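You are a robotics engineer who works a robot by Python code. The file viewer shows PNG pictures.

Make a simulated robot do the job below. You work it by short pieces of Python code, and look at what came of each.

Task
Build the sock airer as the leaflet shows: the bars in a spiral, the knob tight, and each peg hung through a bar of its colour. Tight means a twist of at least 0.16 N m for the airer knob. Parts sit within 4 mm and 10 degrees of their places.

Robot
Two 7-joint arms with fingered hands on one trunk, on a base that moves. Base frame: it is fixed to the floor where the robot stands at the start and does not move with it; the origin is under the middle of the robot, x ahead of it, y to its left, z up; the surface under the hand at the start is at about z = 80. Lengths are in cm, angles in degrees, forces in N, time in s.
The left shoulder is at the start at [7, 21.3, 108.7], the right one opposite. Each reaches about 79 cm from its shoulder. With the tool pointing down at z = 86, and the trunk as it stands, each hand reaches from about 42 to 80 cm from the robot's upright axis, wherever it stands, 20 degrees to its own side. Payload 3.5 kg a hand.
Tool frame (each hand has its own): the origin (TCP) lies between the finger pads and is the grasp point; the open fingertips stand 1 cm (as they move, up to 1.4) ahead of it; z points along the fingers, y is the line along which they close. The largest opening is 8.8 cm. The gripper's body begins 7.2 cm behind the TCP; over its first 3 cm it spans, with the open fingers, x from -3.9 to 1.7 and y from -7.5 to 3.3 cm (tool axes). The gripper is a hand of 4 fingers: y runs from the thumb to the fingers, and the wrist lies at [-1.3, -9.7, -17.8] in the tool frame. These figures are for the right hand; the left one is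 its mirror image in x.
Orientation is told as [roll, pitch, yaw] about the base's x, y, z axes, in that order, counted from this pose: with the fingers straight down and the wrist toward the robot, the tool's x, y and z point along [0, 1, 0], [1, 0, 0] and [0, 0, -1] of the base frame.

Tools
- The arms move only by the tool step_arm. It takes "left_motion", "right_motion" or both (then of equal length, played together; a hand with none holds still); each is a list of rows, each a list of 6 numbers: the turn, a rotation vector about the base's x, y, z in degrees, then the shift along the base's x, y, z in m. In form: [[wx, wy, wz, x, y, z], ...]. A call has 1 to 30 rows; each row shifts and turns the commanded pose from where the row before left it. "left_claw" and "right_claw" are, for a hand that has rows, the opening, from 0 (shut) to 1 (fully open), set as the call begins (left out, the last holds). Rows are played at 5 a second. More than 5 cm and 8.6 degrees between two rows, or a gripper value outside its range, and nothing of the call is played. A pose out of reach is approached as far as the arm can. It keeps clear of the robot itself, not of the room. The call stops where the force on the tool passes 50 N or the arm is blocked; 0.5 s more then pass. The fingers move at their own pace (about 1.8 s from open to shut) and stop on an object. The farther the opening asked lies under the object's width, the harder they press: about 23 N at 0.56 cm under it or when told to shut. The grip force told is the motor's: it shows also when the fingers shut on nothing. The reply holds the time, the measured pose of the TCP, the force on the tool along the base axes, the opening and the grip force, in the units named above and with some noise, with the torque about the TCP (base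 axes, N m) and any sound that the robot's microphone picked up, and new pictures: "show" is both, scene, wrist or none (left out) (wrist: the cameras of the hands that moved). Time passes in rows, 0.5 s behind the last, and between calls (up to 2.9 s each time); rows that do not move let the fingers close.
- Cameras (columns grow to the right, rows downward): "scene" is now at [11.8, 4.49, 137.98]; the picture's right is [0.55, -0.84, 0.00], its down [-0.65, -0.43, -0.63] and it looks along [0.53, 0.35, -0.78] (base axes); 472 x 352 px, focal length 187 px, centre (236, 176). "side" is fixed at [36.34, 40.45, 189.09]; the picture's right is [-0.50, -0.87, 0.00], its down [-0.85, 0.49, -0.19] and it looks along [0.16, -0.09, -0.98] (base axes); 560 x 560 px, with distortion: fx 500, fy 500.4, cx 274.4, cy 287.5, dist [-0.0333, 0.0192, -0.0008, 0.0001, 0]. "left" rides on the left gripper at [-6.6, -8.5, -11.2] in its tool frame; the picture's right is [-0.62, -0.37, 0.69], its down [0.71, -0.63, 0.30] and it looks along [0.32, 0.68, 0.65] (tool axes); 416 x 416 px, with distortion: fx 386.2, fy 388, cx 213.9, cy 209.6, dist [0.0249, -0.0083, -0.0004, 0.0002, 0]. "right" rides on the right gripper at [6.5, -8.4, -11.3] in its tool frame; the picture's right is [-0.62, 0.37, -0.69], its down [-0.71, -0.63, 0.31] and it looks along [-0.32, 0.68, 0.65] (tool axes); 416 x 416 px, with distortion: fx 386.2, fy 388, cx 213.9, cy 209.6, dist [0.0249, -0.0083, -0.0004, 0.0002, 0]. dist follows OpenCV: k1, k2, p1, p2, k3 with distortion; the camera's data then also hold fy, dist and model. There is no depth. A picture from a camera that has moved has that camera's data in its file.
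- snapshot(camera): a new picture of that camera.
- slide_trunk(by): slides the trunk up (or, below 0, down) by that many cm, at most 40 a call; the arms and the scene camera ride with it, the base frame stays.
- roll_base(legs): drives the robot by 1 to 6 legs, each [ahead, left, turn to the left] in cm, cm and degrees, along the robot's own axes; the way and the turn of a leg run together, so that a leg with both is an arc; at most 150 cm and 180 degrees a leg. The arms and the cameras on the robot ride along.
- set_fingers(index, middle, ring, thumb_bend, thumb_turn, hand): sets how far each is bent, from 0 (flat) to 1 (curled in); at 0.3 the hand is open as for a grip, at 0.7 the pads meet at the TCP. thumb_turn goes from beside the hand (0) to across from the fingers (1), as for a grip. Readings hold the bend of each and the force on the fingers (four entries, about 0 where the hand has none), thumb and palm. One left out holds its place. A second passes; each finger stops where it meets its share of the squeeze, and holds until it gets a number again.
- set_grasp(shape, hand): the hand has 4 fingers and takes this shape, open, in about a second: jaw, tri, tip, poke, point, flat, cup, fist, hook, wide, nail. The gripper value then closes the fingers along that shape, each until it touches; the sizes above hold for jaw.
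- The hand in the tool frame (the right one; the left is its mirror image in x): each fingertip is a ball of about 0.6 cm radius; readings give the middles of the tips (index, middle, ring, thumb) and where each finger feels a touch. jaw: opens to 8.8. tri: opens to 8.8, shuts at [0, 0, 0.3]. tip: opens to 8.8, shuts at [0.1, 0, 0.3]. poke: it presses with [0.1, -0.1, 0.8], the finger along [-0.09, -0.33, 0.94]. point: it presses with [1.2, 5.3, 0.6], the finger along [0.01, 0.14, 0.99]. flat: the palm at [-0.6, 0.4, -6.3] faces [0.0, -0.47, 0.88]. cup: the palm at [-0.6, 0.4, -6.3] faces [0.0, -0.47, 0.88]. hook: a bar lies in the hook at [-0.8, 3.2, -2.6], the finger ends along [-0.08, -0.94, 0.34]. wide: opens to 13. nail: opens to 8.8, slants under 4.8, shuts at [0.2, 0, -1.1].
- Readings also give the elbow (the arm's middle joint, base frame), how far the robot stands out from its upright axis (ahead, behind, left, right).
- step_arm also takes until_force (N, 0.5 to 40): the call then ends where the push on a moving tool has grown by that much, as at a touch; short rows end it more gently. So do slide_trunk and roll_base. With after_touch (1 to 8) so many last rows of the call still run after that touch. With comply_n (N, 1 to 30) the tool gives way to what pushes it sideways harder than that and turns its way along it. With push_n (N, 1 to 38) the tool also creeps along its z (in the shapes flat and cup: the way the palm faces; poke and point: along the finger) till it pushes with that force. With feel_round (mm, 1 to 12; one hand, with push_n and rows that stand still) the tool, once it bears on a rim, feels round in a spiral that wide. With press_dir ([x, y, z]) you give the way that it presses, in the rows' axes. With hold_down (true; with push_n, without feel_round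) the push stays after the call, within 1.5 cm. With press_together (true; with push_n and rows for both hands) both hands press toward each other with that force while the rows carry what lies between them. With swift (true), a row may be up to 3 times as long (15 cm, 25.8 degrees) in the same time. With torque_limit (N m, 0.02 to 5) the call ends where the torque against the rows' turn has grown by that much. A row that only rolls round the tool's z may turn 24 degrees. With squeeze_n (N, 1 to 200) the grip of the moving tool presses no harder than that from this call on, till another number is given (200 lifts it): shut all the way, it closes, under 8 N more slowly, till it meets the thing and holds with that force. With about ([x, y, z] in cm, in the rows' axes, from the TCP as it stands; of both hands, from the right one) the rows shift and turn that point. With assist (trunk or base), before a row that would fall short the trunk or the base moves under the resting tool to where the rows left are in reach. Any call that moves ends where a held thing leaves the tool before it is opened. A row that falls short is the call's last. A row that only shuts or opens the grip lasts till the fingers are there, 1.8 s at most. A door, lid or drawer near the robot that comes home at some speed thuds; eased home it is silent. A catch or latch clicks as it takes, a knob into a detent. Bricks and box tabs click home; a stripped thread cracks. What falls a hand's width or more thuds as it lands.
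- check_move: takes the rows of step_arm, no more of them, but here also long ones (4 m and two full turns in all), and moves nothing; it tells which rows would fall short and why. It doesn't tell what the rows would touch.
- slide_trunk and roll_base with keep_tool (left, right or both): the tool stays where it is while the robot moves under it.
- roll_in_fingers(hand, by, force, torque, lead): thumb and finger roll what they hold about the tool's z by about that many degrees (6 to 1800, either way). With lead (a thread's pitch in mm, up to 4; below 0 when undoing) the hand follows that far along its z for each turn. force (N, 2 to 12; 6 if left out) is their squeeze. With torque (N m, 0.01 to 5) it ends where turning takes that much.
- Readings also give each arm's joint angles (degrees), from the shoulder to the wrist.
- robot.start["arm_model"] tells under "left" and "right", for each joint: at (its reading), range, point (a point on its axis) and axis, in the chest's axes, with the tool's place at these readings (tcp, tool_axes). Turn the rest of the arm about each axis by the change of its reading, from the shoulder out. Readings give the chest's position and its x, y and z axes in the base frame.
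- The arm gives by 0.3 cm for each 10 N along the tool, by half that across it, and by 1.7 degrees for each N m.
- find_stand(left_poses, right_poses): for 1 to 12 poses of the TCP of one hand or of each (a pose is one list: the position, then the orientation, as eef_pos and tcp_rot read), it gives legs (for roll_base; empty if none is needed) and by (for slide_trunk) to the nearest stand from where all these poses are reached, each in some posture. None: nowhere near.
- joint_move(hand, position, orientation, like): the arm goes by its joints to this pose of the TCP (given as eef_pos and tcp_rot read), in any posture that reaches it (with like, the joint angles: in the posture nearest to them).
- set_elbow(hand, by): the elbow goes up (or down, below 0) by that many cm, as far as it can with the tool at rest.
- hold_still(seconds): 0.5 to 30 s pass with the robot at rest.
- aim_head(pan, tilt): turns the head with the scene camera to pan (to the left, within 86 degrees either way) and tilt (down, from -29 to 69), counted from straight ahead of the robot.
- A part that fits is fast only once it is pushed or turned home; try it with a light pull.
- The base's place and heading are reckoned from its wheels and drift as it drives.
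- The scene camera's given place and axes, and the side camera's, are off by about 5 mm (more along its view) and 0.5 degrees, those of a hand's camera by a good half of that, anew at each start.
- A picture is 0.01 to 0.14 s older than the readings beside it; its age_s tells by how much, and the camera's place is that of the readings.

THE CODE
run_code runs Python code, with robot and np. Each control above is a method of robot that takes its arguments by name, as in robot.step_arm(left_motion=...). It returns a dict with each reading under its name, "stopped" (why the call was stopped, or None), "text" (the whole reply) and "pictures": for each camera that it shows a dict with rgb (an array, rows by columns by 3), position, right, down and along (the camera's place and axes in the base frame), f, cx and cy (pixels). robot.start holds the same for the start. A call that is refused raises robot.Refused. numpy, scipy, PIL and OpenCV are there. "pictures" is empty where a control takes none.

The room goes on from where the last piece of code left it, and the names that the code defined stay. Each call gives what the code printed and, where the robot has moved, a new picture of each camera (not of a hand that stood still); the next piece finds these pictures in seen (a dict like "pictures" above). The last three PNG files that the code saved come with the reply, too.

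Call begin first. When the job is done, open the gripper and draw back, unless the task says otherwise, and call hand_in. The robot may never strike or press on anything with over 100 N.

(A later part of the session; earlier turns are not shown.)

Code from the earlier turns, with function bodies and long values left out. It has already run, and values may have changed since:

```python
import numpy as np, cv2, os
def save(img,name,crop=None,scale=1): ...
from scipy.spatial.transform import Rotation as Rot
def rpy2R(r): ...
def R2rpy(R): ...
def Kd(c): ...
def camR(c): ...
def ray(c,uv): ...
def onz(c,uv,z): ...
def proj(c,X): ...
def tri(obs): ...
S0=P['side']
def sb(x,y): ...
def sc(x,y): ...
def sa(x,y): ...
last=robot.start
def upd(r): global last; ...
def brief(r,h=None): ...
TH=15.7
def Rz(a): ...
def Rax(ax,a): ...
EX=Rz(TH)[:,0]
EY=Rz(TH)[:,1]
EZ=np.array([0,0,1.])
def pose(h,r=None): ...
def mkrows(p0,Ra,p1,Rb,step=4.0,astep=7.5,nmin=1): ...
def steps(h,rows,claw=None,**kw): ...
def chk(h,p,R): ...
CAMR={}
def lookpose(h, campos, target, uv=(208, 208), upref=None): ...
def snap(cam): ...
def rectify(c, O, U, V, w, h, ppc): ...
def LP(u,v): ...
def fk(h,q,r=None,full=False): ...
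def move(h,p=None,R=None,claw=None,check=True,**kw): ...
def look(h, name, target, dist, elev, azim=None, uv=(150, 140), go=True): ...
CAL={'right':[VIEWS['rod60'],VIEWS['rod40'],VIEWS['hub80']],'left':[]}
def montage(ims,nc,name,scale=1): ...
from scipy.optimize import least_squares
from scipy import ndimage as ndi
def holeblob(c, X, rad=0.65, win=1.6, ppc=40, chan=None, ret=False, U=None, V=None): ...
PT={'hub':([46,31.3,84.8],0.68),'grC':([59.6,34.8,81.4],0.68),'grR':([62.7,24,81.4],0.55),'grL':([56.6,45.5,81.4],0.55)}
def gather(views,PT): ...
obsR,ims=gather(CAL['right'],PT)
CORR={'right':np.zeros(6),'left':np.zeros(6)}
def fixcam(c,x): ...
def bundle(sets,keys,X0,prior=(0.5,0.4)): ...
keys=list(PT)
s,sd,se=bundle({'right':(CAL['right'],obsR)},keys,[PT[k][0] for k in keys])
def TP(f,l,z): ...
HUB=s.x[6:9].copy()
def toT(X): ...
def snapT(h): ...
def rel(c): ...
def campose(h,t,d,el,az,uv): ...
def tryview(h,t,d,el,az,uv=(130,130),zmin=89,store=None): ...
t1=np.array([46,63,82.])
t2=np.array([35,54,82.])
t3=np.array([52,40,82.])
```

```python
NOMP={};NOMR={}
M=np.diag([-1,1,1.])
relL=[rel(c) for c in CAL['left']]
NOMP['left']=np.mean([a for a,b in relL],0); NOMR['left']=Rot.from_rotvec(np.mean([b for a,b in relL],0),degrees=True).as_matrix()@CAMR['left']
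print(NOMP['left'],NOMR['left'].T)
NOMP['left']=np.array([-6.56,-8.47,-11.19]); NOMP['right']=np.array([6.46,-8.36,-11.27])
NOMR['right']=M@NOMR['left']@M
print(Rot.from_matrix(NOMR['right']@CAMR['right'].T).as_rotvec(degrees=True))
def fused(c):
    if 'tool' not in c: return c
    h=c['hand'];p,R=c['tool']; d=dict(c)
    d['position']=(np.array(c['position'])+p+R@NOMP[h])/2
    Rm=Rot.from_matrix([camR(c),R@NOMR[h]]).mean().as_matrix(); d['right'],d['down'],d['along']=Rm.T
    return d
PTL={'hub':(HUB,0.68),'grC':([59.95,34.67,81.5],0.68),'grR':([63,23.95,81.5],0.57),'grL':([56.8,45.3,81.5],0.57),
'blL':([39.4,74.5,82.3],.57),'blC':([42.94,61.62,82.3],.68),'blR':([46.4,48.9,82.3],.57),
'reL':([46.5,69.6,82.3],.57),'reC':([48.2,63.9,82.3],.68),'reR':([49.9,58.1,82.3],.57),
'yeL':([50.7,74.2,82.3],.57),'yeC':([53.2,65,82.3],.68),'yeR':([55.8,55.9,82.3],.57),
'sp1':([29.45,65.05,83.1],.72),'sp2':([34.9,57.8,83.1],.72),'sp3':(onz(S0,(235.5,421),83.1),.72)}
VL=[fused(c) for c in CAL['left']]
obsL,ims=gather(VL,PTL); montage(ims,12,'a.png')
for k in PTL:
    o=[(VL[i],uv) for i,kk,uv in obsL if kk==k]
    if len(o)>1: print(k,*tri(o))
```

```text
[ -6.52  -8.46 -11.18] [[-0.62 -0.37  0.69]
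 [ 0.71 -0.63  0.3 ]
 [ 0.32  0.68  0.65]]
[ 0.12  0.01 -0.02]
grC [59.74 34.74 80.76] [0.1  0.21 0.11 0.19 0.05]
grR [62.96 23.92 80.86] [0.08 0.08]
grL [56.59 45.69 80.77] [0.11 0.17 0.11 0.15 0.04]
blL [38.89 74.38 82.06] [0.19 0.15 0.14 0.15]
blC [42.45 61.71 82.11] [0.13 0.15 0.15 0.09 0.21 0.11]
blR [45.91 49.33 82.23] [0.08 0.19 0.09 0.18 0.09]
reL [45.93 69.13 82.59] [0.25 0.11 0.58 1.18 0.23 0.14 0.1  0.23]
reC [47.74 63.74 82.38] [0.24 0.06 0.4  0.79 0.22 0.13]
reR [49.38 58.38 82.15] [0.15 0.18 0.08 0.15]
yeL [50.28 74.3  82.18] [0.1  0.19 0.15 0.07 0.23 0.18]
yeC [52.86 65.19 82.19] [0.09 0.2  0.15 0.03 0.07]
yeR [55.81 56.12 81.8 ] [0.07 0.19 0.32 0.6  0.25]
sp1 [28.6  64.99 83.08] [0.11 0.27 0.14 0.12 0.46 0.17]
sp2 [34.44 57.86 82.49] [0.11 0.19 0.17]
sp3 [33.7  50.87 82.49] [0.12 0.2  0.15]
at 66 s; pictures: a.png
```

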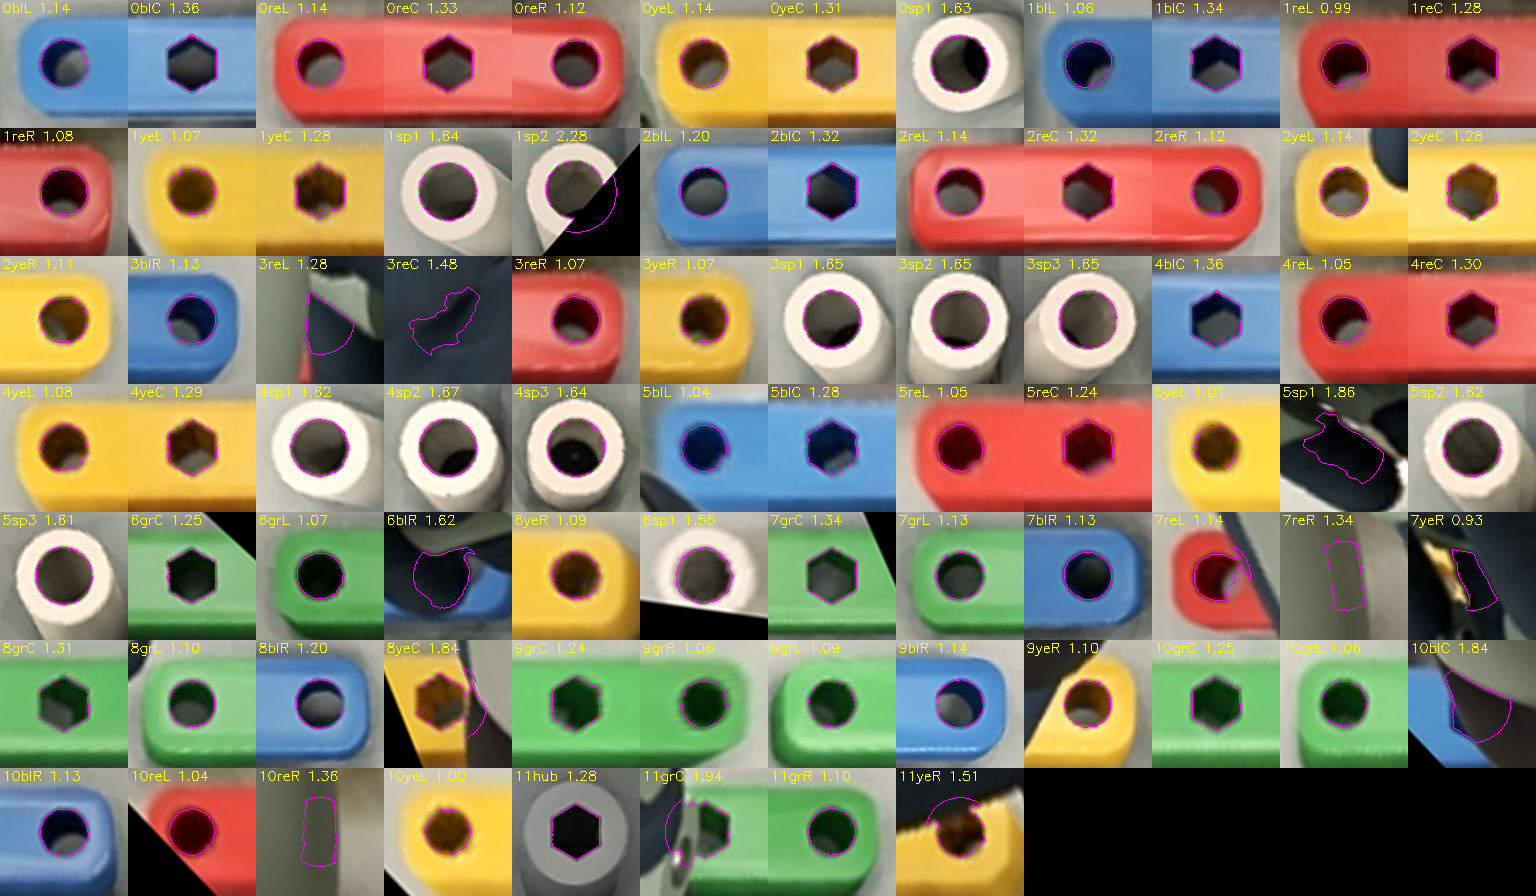

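```python
bad={(3,'reL'),(3,'reC'),(5,'sp1'),(6,'blR'),(6,'sp1'),(7,'reL'),(7,'reR'),(7,'yeR'),(8,'yeC'),(10,'blC'),(10,'reR'),(11,'grC'),(11,'yeR'),(1,'sp2')}
obsL=[o for o in obsL if (o[0],o[1]) not in bad]
keys=list(PTL)
def bundle2(sets,keys,X0,sp=0.05,sa=0.08,spx=0.25):
    # with a pose error for each view
    hs=list(sets); nv=[len(sets[h][0]) for h in hs]; nX=len(keys)*3; o=6*len(hs)
    def res(v):
        out=[]; Xs=v[o:o+nX].reshape(-1,3); E=v[o+nX:].reshape(-1,6); b=0
        for j,h in enumerate(hs):
            views,obs=sets[h]; x=v[6*j:6*j+6]
            for i,c in enumerate(views):
                oo=[(keys.index(k),uv) for ii,k,uv in obs if ii==i]
                if not oo: continue
                cc=fixcam(c,x+E[b+i]); out+=list(((np.atleast_2d(proj(cc,Xs[[a for a,_ in oo]]))-np.array([u for _,u in oo]))/spx).ravel())
            b+=len(views)
        out+=list((E/np.array([sa]*3+[sp]*3)).ravel())
        for j in range(len(hs)): out+=list(v[6*j:6*j+6]/np.array([.3]*3+[.3]*3))
        return np.array(out)
    s=least_squares(res,np.r_[np.zeros(o),np.array(X0).ravel(),np.zeros(6*sum(nv))],loss='soft_l1')
    se=np.sqrt(np.diag(np.linalg.inv(s.jac.T@s.jac)))
    return s,se,o,nX
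s,se,o,nX=bundle2({'right':(CAL['right'],obsR),'left':(VL,obsL)},keys,[PTL[k][0] for k in keys])
print(s.x[:12].reshape(2,6),se[:12].reshape(2,6),np.sqrt((s.fun[:2*len(obsR)+2*len(obsL)]**2).mean())*.25)
E=s.x[o+nX:].reshape(-1,6); print(E.std(0))
W={}
for k,X,e in zip(keys,s.x[o:o+nX].reshape(-1,3),se[o:o+nX].reshape(-1,3)): W[k]=X.copy(); print(k,X,toT(X),e)
CORR['right']=s.x[:6].copy();CORR['left']=s.x[6:12].copy()
for b in ['gr','bl','re','ye']:
    d=W[b+'L']-W[b+'R']; print(b,np.linalg.norm(d)/2,np.degrees(np.arctan2(-d[0],d[1])))
```

```text
[[ 0.04  0.09 -0.07 -0.06 -0.28 -0.41]
 [-0.09  0.14  0.03 -0.46 -0.44  0.08]] [[0.11 0.12 0.09 0.07 0.06 0.08]
 [0.1  0.11 0.08 0.08 0.07 0.08]] 0.05672232289603419
[0.04 0.05 0.02 0.04 0.04 0.03]
hub [46.04 31.27 85.22] [-0.13  0.06 85.22] [0.04 0.04 0.08]
grC [59.86 34.77 81.41] [14.12 -0.32 81.41] [0.05 0.04 0.09]
grR [62.97 24.   81.41] [ 14.2  -11.52  81.41] [0.06 0.05 0.09]
grL [56.78 45.54 81.39] [14.07 10.89 81.39] [0.05 0.05 0.09]
blL [39.16 74.18 82.61] [ 4.85 43.23 82.61] [0.07 0.08 0.12]
blC [42.75 61.68 82.58] [ 4.93 30.22 82.58] [0.06 0.05 0.1 ]
blR [46.33 49.16 82.59] [ 4.99 17.2  82.59] [0.05 0.05 0.08]
reL [46.42 69.47 82.61] [10.57 36.73 82.61] [0.07 0.06 0.11]
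reC [48.02 63.89 82.6 ] [10.6  30.92 82.6 ] [0.06 0.06 0.11]
reR [49.63 58.31 82.58] [10.64 25.12 82.58] [0.07 0.05 0.11]
yeL [50.53 74.15 82.6 ] [15.8  40.12 82.6 ] [0.08 0.08 0.12]
yeC [53.13 65.11 82.58] [15.86 30.72 82.58] [0.08 0.06 0.11]
yeR [55.77 56.07 82.54] [15.94 21.3  82.54] [0.06 0.05 0.09]
sp1 [29.15 64.93 83.32] [-7.28 37.03 83.32] [0.06 0.07 0.13]
sp2 [34.67 57.73 83.36] [-3.91 28.61 83.36] [0.05 0.05 0.11]
sp3 [33.96 50.94 83.35] [-6.43 22.26 83.35] [0.05 0.05 0.11]
gr 11.205038385979837 16.037245991889815
bl 13.011510533773242 16.004010139073724
re 5.803498438518979 16.041018812364708
ye 9.412573930998096 16.136910864157958
at 66 s; pictures: none, as the robot has not moved
```

```python
TH=16.0; EX=Rz(TH)[:,0];EY=Rz(TH)[:,1]; HUB=W['hub'].copy()
VR=[fixcam(c,CORR['right']+E[i]) for i,c in enumerate(CAL['right'])]
VLc=[fixcam(c,CORR['left']+E[len(VR)+i]) for i,c in enumerate(VL)]
def cam(h): 
    c=snapT(h); return fixcam(fused(c),CORR[h])
def grid(im,O2,w,h,ppc,step=1,col=(255,0,255)):
    # ticks in cm along the borders; O2 = coordinates (u,v) of the centre
    im=im.copy()
    for u in np.arange(np.ceil((O2[0]-w/2)/step)*step,O2[0]+w/2,step):
        x=int(round((u-O2[0]+w/2)*ppc-.5)); cv2.line(im,(x,0),(x,7),col,1); cv2.putText(im,f'{u:g}',(x-8,19),0,0.38,col)
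    for v in np.arange(np.ceil((O2[1]-h/2)/step)*step,O2[1]+h/2,step):
        y=int(round((O2[1]-v+h/2)*ppc-.5)); cv2.line(im,(0,y),(7,y),col,1); cv2.putText(im,f'{v:g}',(9,y+4),0,0.38,col)
    return im
def top(c,f,l,z,w,h,ppc=40,step=1):
    # view from above: right = -l, up = f
    return grid(rectify(c,TP(f,l,z),-EY,EX,w,h,ppc),(-l,f),w,h,ppc,step)
ims=[top(c,21,0,82.8,27,4.5,50) for c in (VR[0],VR[1],VR[4],VLc[7],VLc[8],VLc[11])]
montage(ims,1,'a.png')
for c in (VR[0],VR[1],VR[4],VLc[7],VLc[8],VLc[11]): print(toT(c['position']))
```

```text
[  3.83   3.34 108.89]
[ -3.61   5.01 102.14]
[ -3.41  -5.07 111.32]
[  0.55   6.8  113.13]
[ -5.09  14.36 109.83]
[ -9.73   1.58 108.26]
at 66 s; pictures: a.png
```

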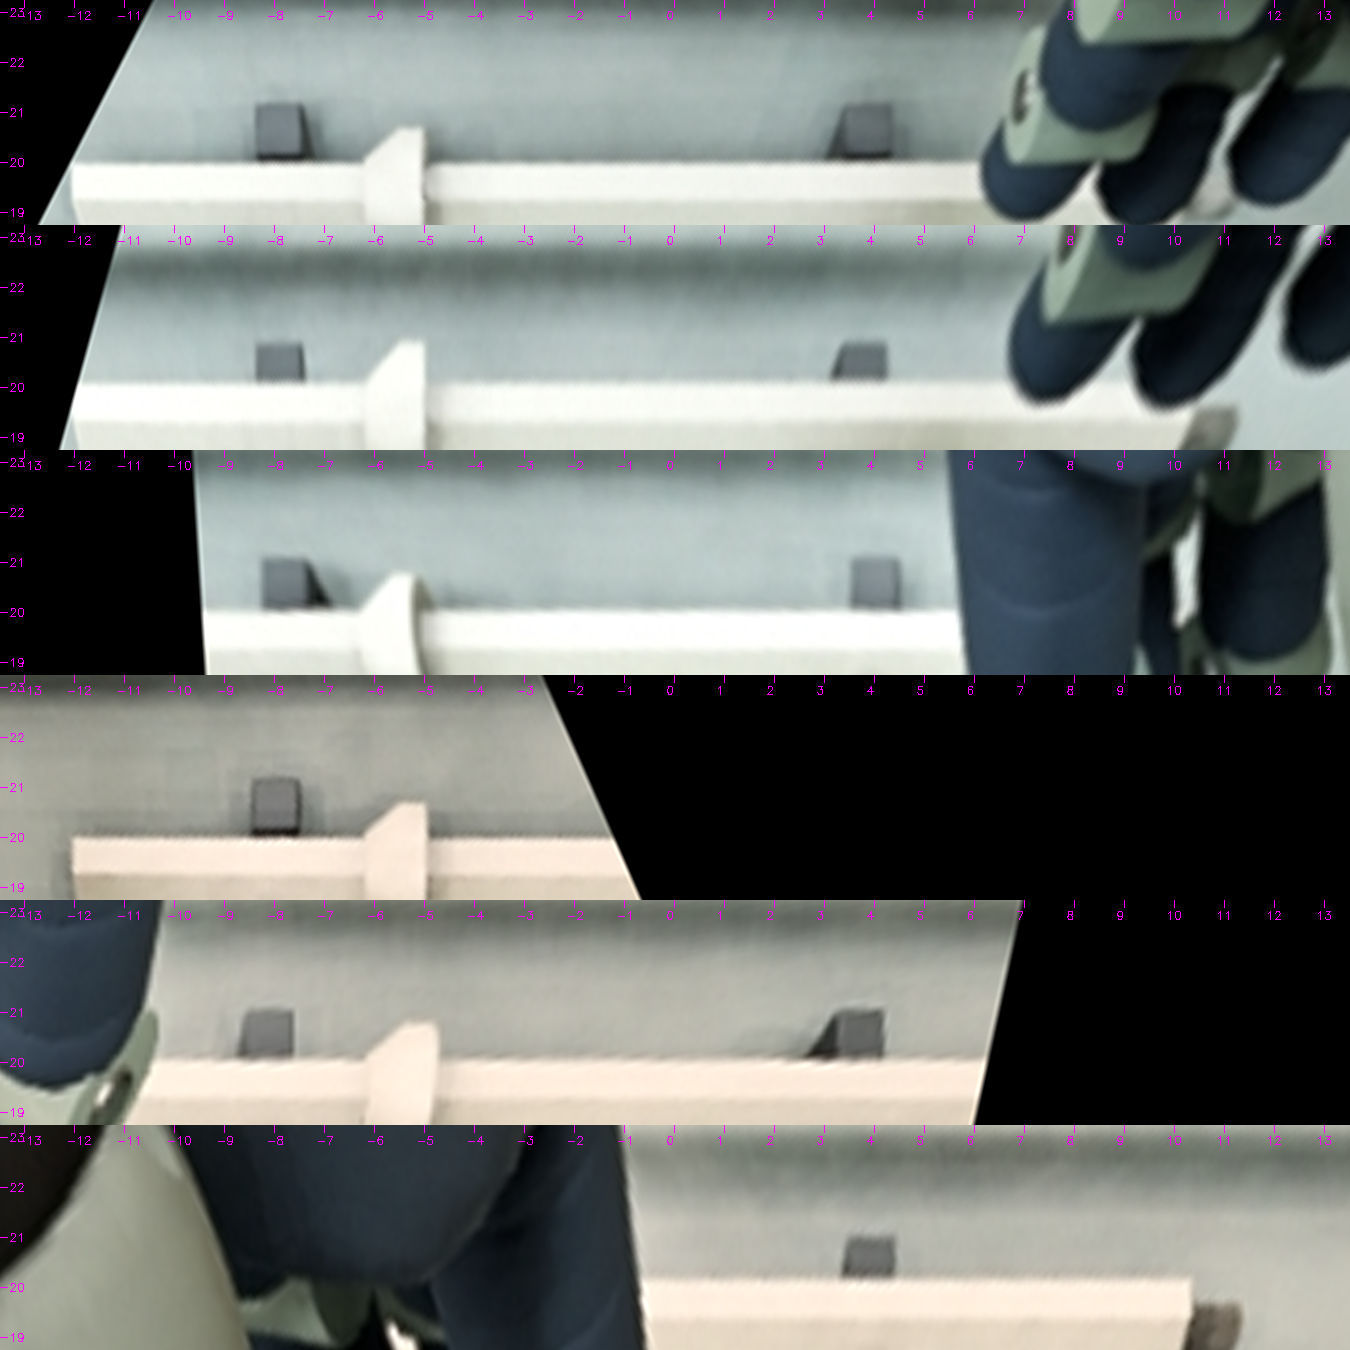

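```python
def view(h,t,d,el,az,uv=(130,130),zmin=85):
    c=tryview(h,t,d,el,az,uv,zmin)
    return None if c is None else fixcam(fused(c),CORR[h])
move('left',TP(8,20,97),[0,0,TH-30])
t=TP(19.3,12,82.7)
c1=view('left',t,20,45,TH-80,(110,170))
ims=[top(c,19.3,0,82.8,27,5,50) for c in (VR[0],VR[1],VLc[8],VLc[11])]
montage(ims,1,'a.png')
if c1:
    save(c1['rgb'],'b.png',None,2.5)
    save(grid(rectify(c1,TP(19.3,12,82.5),-EX,EZ,5,5,120),(-19.3,82.5),5,5,120,0.5),'c.png')
```

```text
[23.74 16.64 86.48] [  1.22  -4.46 -73.61] left hand would fall short: row 3, 4 (row 3: the arm is stretched; short by 4.7 cm and 14.0 degrees; no clear posture reaches the last pose from here; 86.0
at 68 s; pictures: scene, left, side, a.png
```

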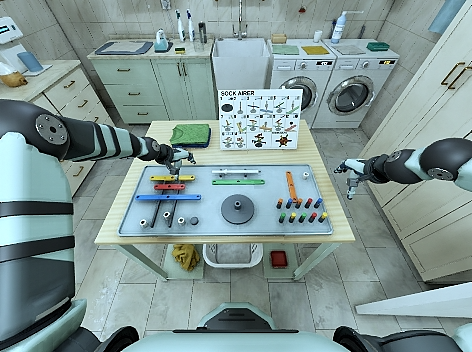

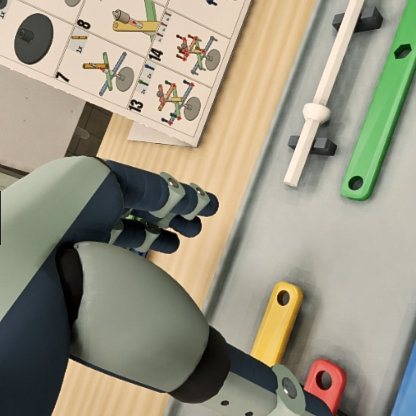

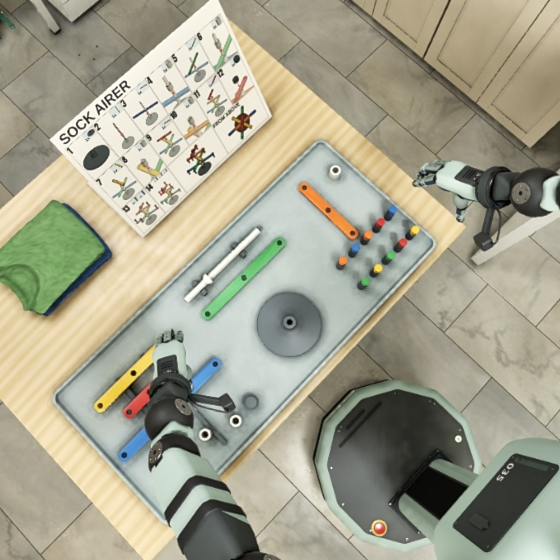

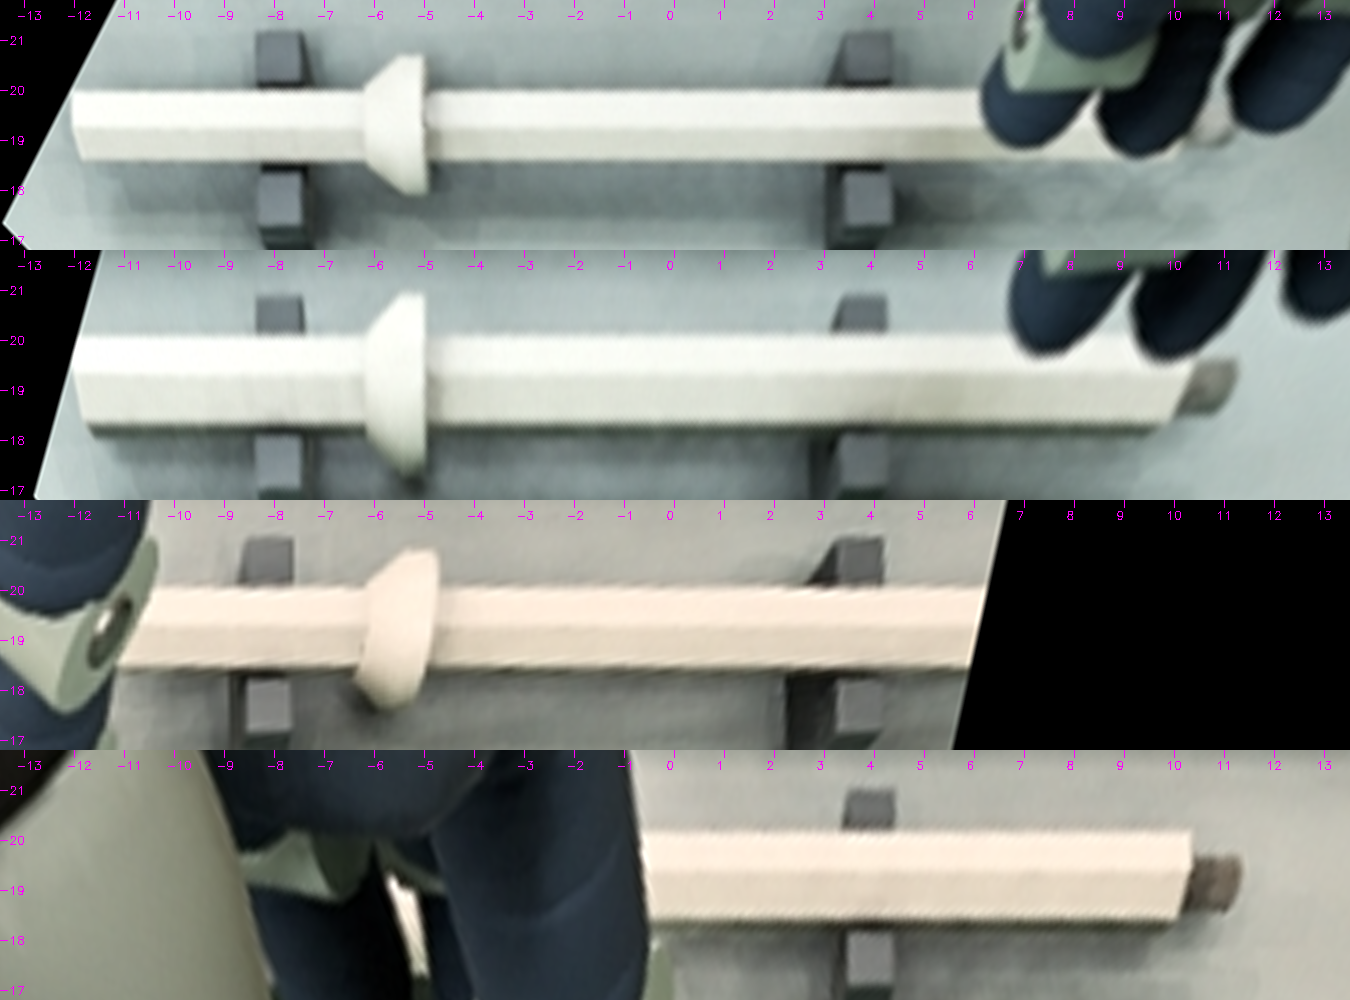

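```python
move('left',TP(2,8,102),[0,0,TH])
cR=view('right',TP(2,8,106),30,15,TH+65,(130,130),zmin=92)
ims=[]
for shp in ['jaw','tri','tip','nail']:
    upd(robot.set_grasp(shape=shp,hand='left'))
    for cl in [0.45,0.3,0.14]:
        r=steps('left',[[0]*6]*2,claw=cl)
        print(shp,cl,r['left_finger_gap'],r['left_fingertips'],r['left_bend'])
        if cl!=0.45: ims.append(snap('right')['rgb']); ims.append(snap('left')['rgb'])
montage(ims,4,'a.png')
```

```text
[  0.91  -8.73 108.76] [ -5.78 -29.82  87.72] ok 106.1
jaw 0.45 3.94 [[-0.5, 2.55, 0.31], [0.85, 2.54, 0.3], [2.34, 2.58, -0.02], [0.07, -2.62, 0.25]] [0.52, 0.52, 0.52, 0.51, 1.0]
jaw 0.3 2.69 [[-0.46, 1.91, 0.29], [0.86, 1.94, 0.27], [2.28, 1.84, -0.02], [-0.02, -2.06, 0.22]] [0.58, 0.58, 0.58, 0.58, 1.0]
jaw 0.14 1.03 [[-0.61, 1.19, 0.35], [0.95, 1.25, 0.37], [2.3, 1.19, -0.07], [-0.05, -1.25, 0.24]] [0.64, 0.64, 0.64, 0.66, 1.0]
tri 0.45 3.99 [[-0.66, 2.6, 0.3], [0.69, 2.5, 0.31], [2.06, -0.59, -4.76], [-0.02, -2.59, 0.16]] [0.52, 0.52, 0.95, 0.52, 1.0]
tri 0.3 2.46 [[-0.66, 1.86, 0.25], [0.72, 1.88, 0.41], [2.08, -0.52, -4.72], [-0.05, -2.04, 0.3]] [0.59, 0.58, 0.95, 0.59, 1.0]
tri 0.14 1.18 [[-0.7, 1.29, 0.33], [0.66, 1.25, 0.41], [2.1, -0.63, -4.68], [-0.05, -1.23, 0.33]] [0.65, 0.64, 0.95, 0.65, 1.0]
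tip 0.45 4.01 [[-0.02, 2.51, 0.32], [0.63, -0.3, -3.9], [2.09, -0.63, -4.57], [0.03, -2.56, 0.22]] [0.52, 0.93, 0.95, 0.51, 1.0]
tip 0.3 2.52 [[0.03, 1.99, 0.32], [0.73, -0.4, -4.0], [2.1, -0.63, -4.65], [-0.06, -1.94, 0.23]] [0.58, 0.93, 0.95, 0.59, 1.0]
tip 0.14 1.4 [[-0.11, 1.04, 0.31], [0.73, -0.4, -4.0], [2.1, -0.63, -4.65], [-0.01, -1.18, 0.23]] [0.66, 0.93, 0.95, 0.64, 1.0]
nail 0.45 3.94 [[-0.01, 2.49, -0.99], [0.73, -0.4, -4.0], [2.1, -0.63, -4.65], [-0.07, -2.59, -1.1]] [0.6, 0.93, 0.95, 0.39, 1.0]
nail 0.3 2.43 [[-0.2, 1.72, -1.06], [0.73, -0.4, -4.0], [2.1, -0.63, -4.65], [-0.12, -1.91, -1.2]] [0.71, 0.93, 0.95, 0.5, 1.0]
nail 0.14 1.09 [[-0.2, 1.16, -0.93], [0.73, -0.4, -4.0], [2.1, -0.63, -4.65], [-0.25, -1.17, -1.18]] [0.73, 0.93, 0.95, 0.5, 1.0]
at 96 s; pictures: scene, right, left, side, a.png
```

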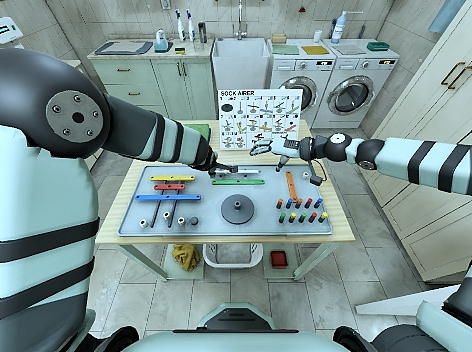

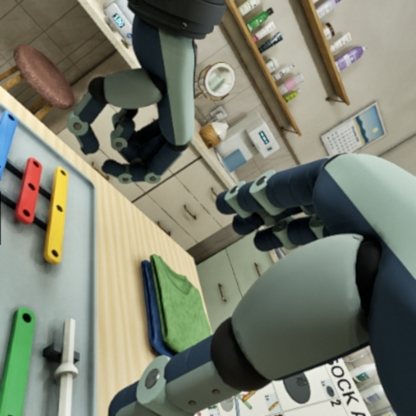

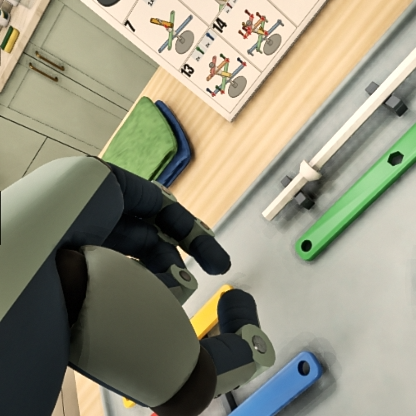

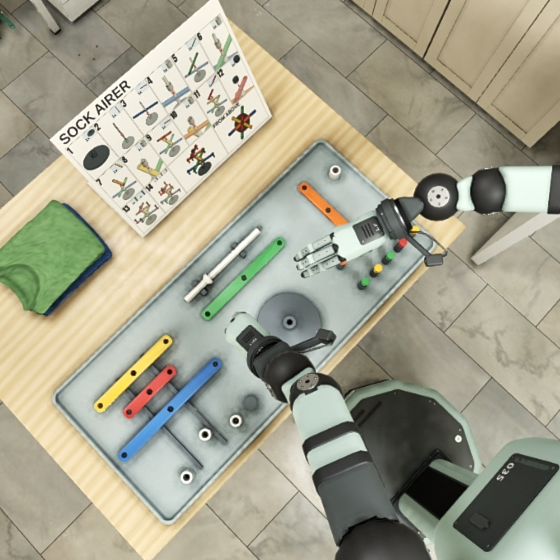

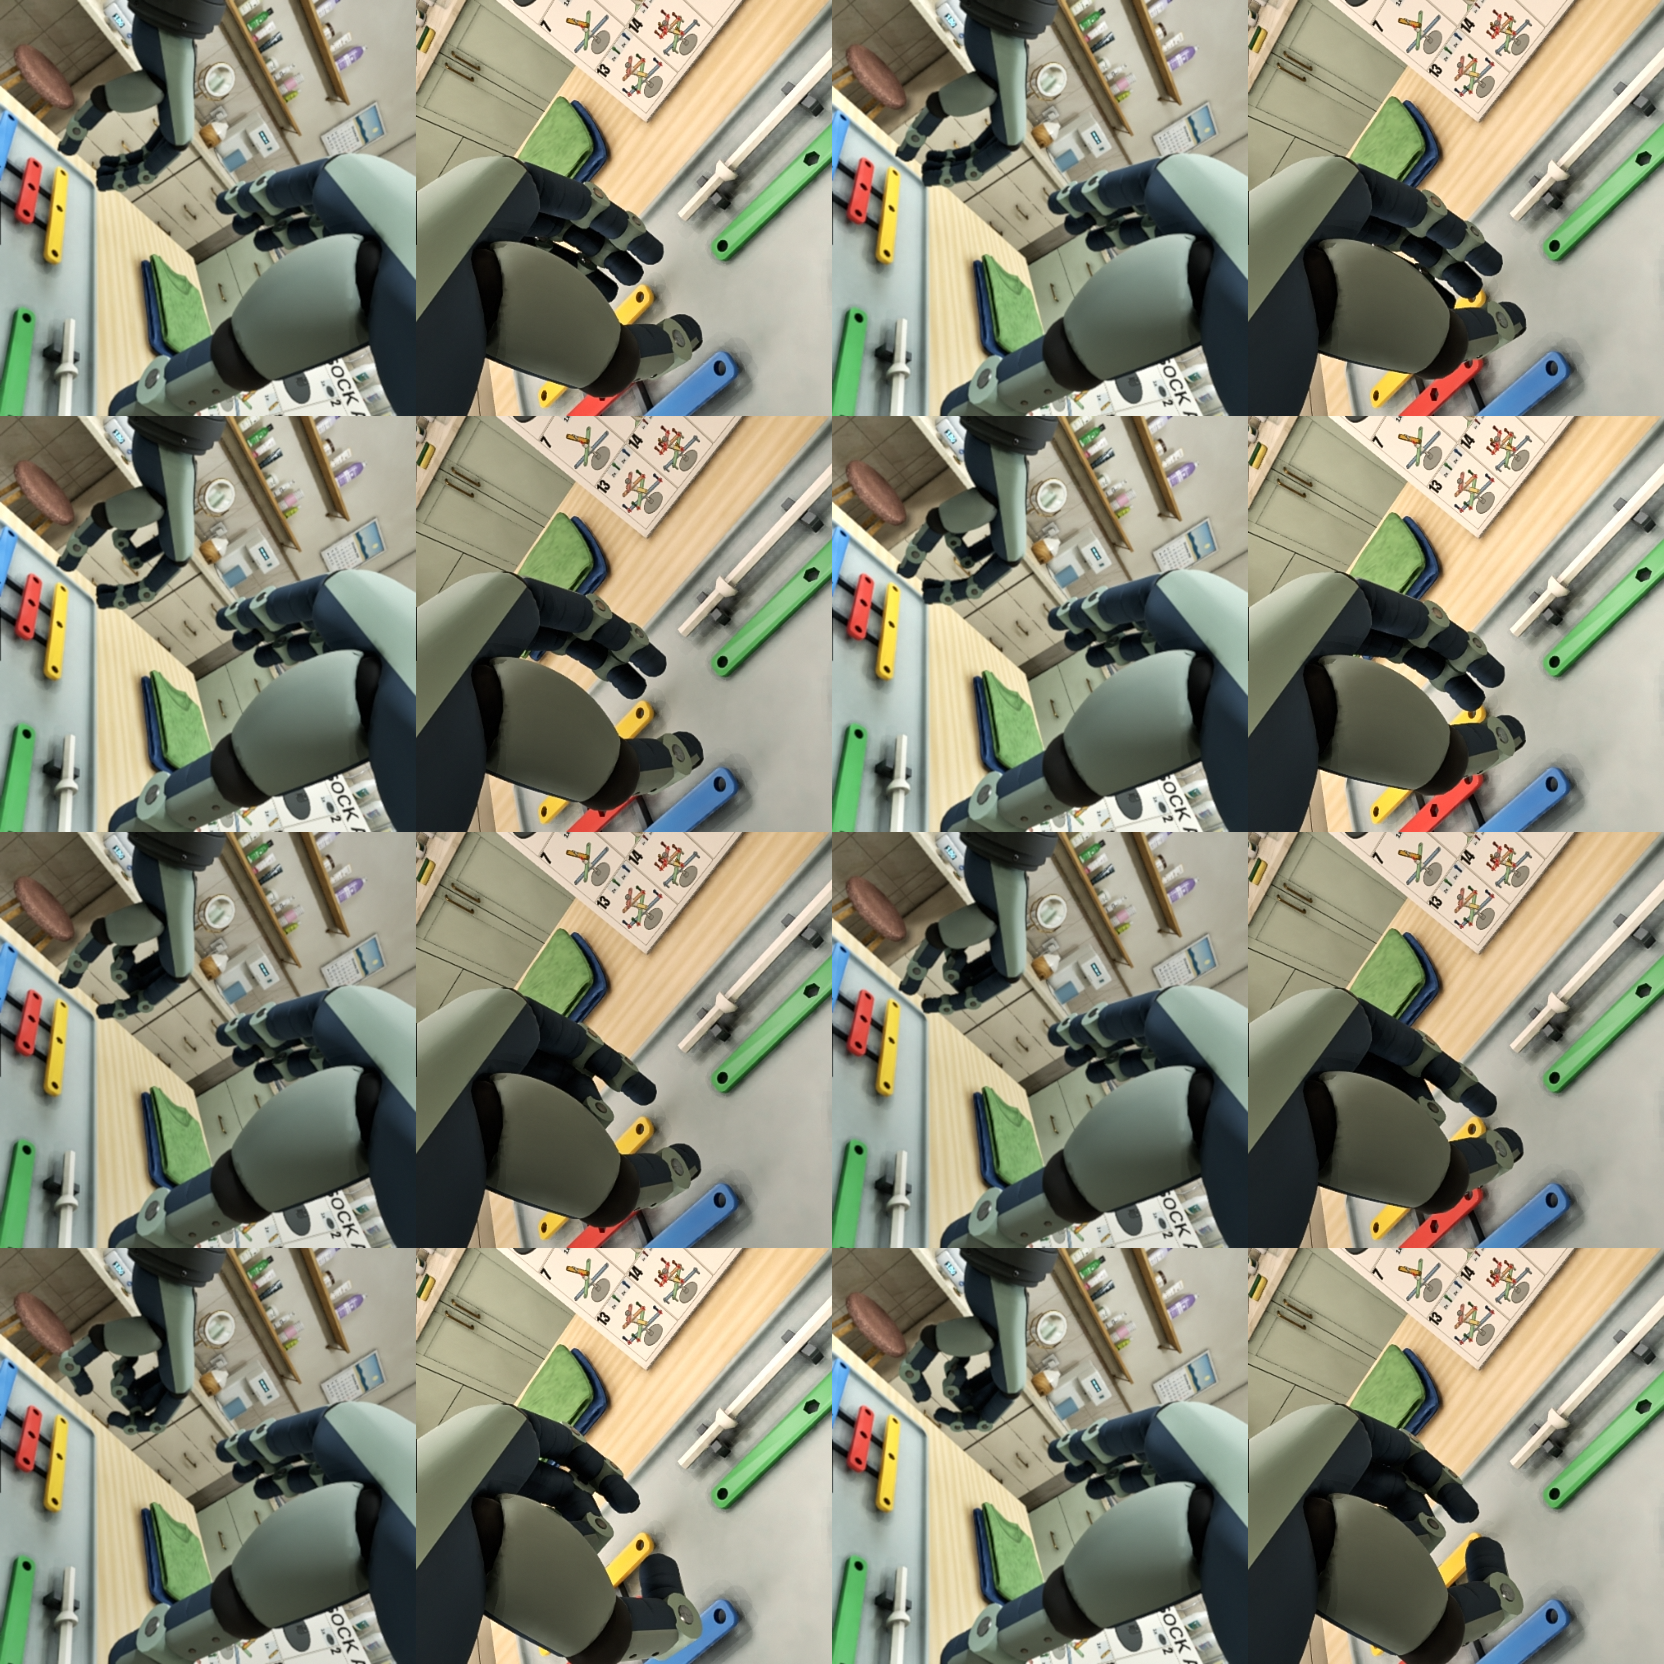

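```python
move('left',TP(0,6,100),[0,0,TH])
cR=view('right',TP(0,6,103),27,2,TH+90,(130,130),zmin=92)
ims=[]
if cR:
  for shp,cl in [('jaw',0.14),('tri',0.14),('tri',0.5),('tip',0.17),('tip',0.4),('nail',0.27)]:
    upd(robot.set_grasp(shape=shp,hand='left'))
    r=steps('left',[[0]*6]*2,claw=cl); c=cam('right'); p,R=pose('left')
    im=grid(rectify(c,p+R@[0,0,-4],R[:,1],-R[:,2],14,13,36),(0,4),14,13,36)
    for t in r['left_fingertips']: cv2.circle(im,(int((t[1]+7)*36),int((t[2]+4+6.5)*36)),int(.6*36),(255,255,0),1)
    ims.append(im)
  montage(ims,3,'a.png')
```

```text
[  6.07  -6.84 102.  ] [ -7.05 -42.79 113.39] ok 98.5
at 117 s; pictures: scene, right, left, side, a.png
```

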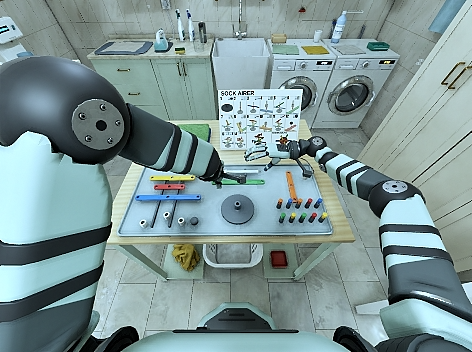

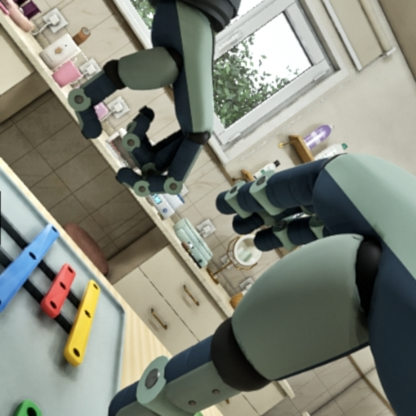

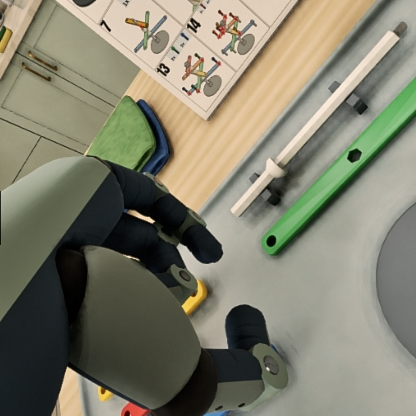

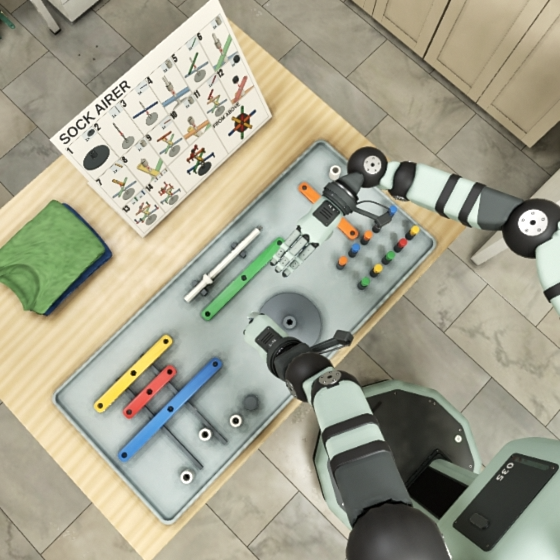

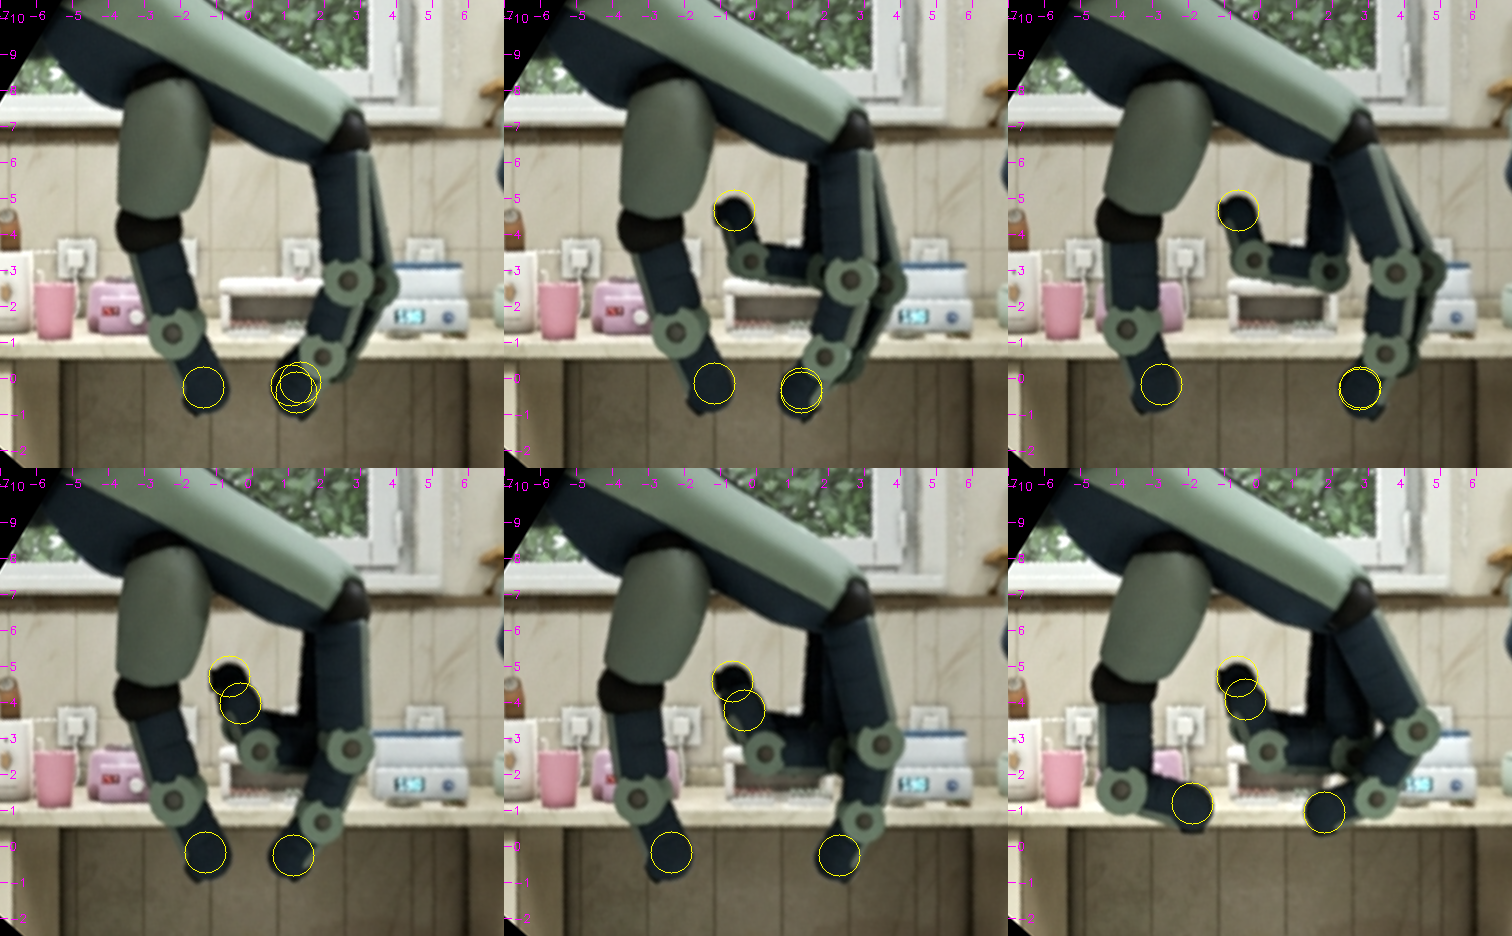

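```python
def side(c,X,w,h,ppc=80,step=0.5,U=None):
    # vertical plane through X facing the camera (or with U to the right)
    X=np.array(X,float)
    if U is None:
        d=X-c['position']; d[2]=0; d/=np.linalg.norm(d); U=np.cross(d,EZ)
    return grid(rectify(c,X,U,EZ,w,h,ppc),(0,X[2]),w,h,ppc,step)
cL=cam('left')
ims=[top(VR[1],14.12,-0.3,81.4,5,5,80,0.5),side(VR[1],TP(14.12-1.2,-0.3,81),5,5,U=-EY),side(cL,TP(14.12-1.2,10,81),5,5,U=-EY),
 side(VLc[1],W['sp1']-EZ*1.5,5,5),side(VLc[5],W['sp3']-EZ*1.5,5,5),side(VR[6],HUB-EZ*2,5,5)]
montage(ims,3,'a.png')
kn=tri([(VLc[3],(1570-1248,31)),(VLc[4],(389,480-416)),(VLc[10],(1210-832,1186-832)),(VLc[7],(1616-1248,771-416))]);print(kn,toT(kn[0]))
ims=[top(VLc[i],*toT(kn[0]),5,5,80,0.5) for i in (3,4,7,10)]+[side(VLc[i],kn[0]-EZ*.8,5,5) for i in (5,10)]
montage(ims,3,'b.png')
```

```text
(array([35.49, 46.27, 81.97]), array([0.16, 0.11, 0.2 , 0.18])) [-6.01 17.33 81.97]
at 117 s; pictures: a.png, b.png
```

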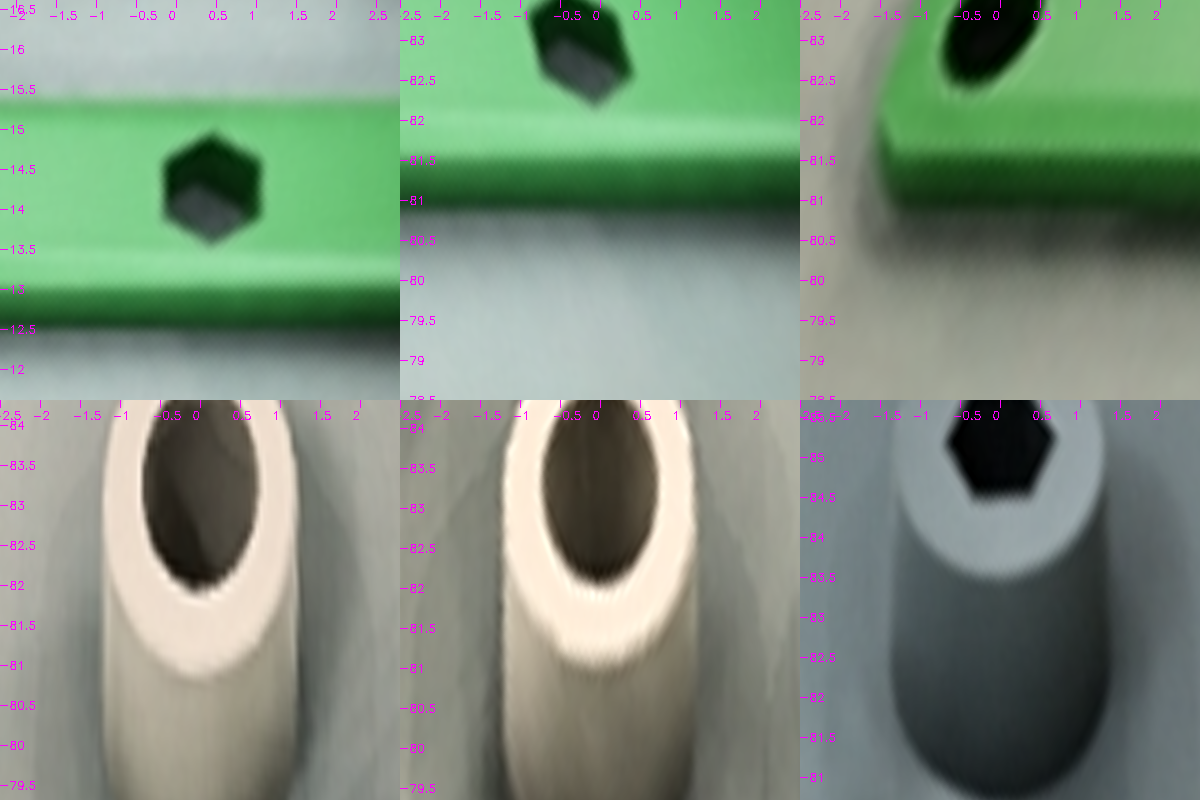

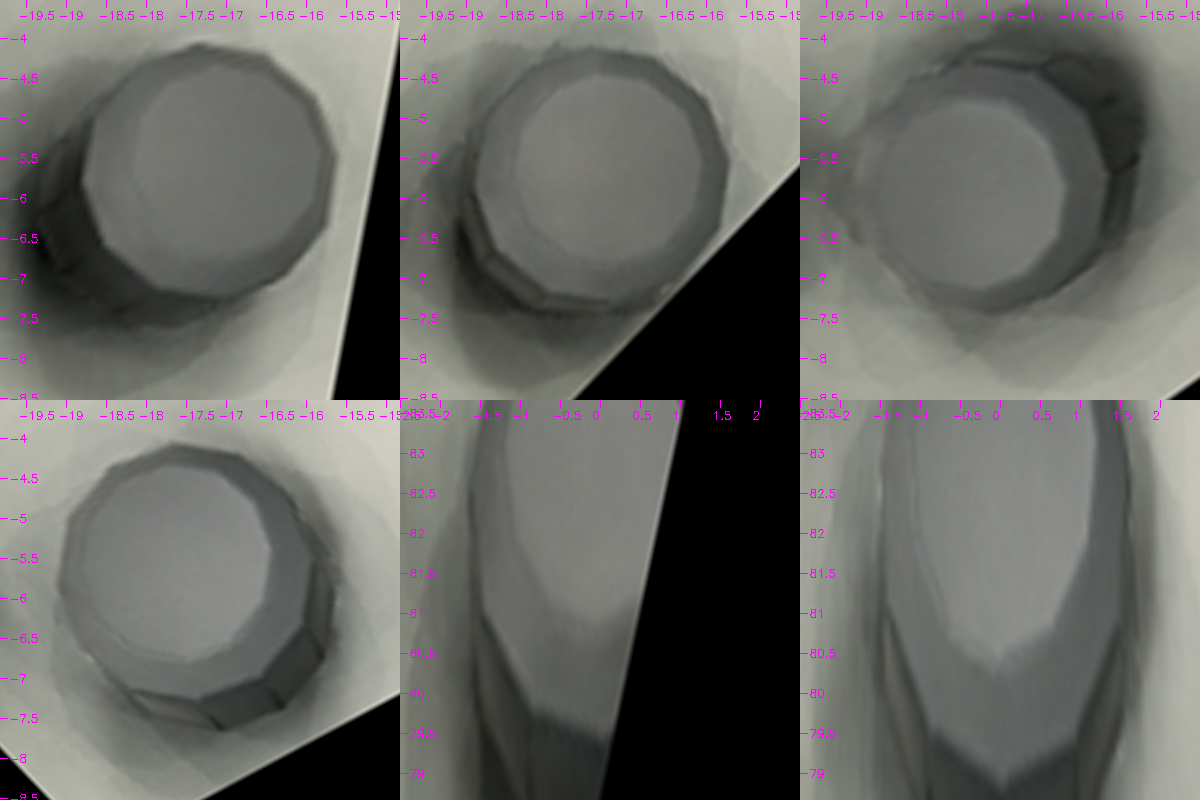

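```python
move('right',TP(0,-25,106),[0,0,TH+20])
upd(robot.set_grasp(shape='jaw',hand='left'))
Rg=Rax(EY,-29)@rpy2R([0,0,TH]); print(Rg.T, R2rpy(Rg))
rodc=TP(19.55,0.4,82.35); pg=rodc-Rg@[0,0,0.2]
move('left',pg-Rg[:,2]*7,Rg,claw=0.26,tail=2); brief(last,'left')
def chkpath(h,poses):
    p0,Ra=pose(h); rows=[]
    for p,R in poses:
        rows+=mkrows(p0,Ra,p,R,15,25); p0,Ra=np.array(p),R
    return robot.check_move(**{h+'_motion':[[float(x) for x in q] for q in rows]})['text']
Rv=Rax(EX,-90)@Rg
print(chkpath('left',[(pg,Rg),(pg+EZ*8,Rg),(TP(10,5,102),Rg),(TP(0,0,102),Rv),(TP(0,0,92),Rv)]))
c=cam('left'); save(top(c,19.3,-3,82.8,22,8,50),'a.png')
```

```text
move right err [ 0.17  0.17 -0.27] 0.3 stopped None
[[-0.28  0.96  0.  ]
 [ 0.84  0.24  0.48]
 [ 0.47  0.13 -0.87]] [ -0. -29.  16.]
left pos [61.42, 35.93, 88.49] rot [-0.2, -29.0, 15.9] F [-0.3, 0.2, 0.4] T [0.0, 0.01, 0.01] gap 2.38 gf 0.0 q [95.0, -13.9, 28.5, 60.4, 30.7, 35.4, -1.0]
every row is in reach
left fingertips at the last pose, as now bent (base frame): [[47.5, 32.4, 92.7], [47.5, 32.4, 91.3], [47.3, 32.7, 89.9], [44.9, 30.0, 92.2]]
at 124 s; pictures: scene, right, left, side, a.png
```

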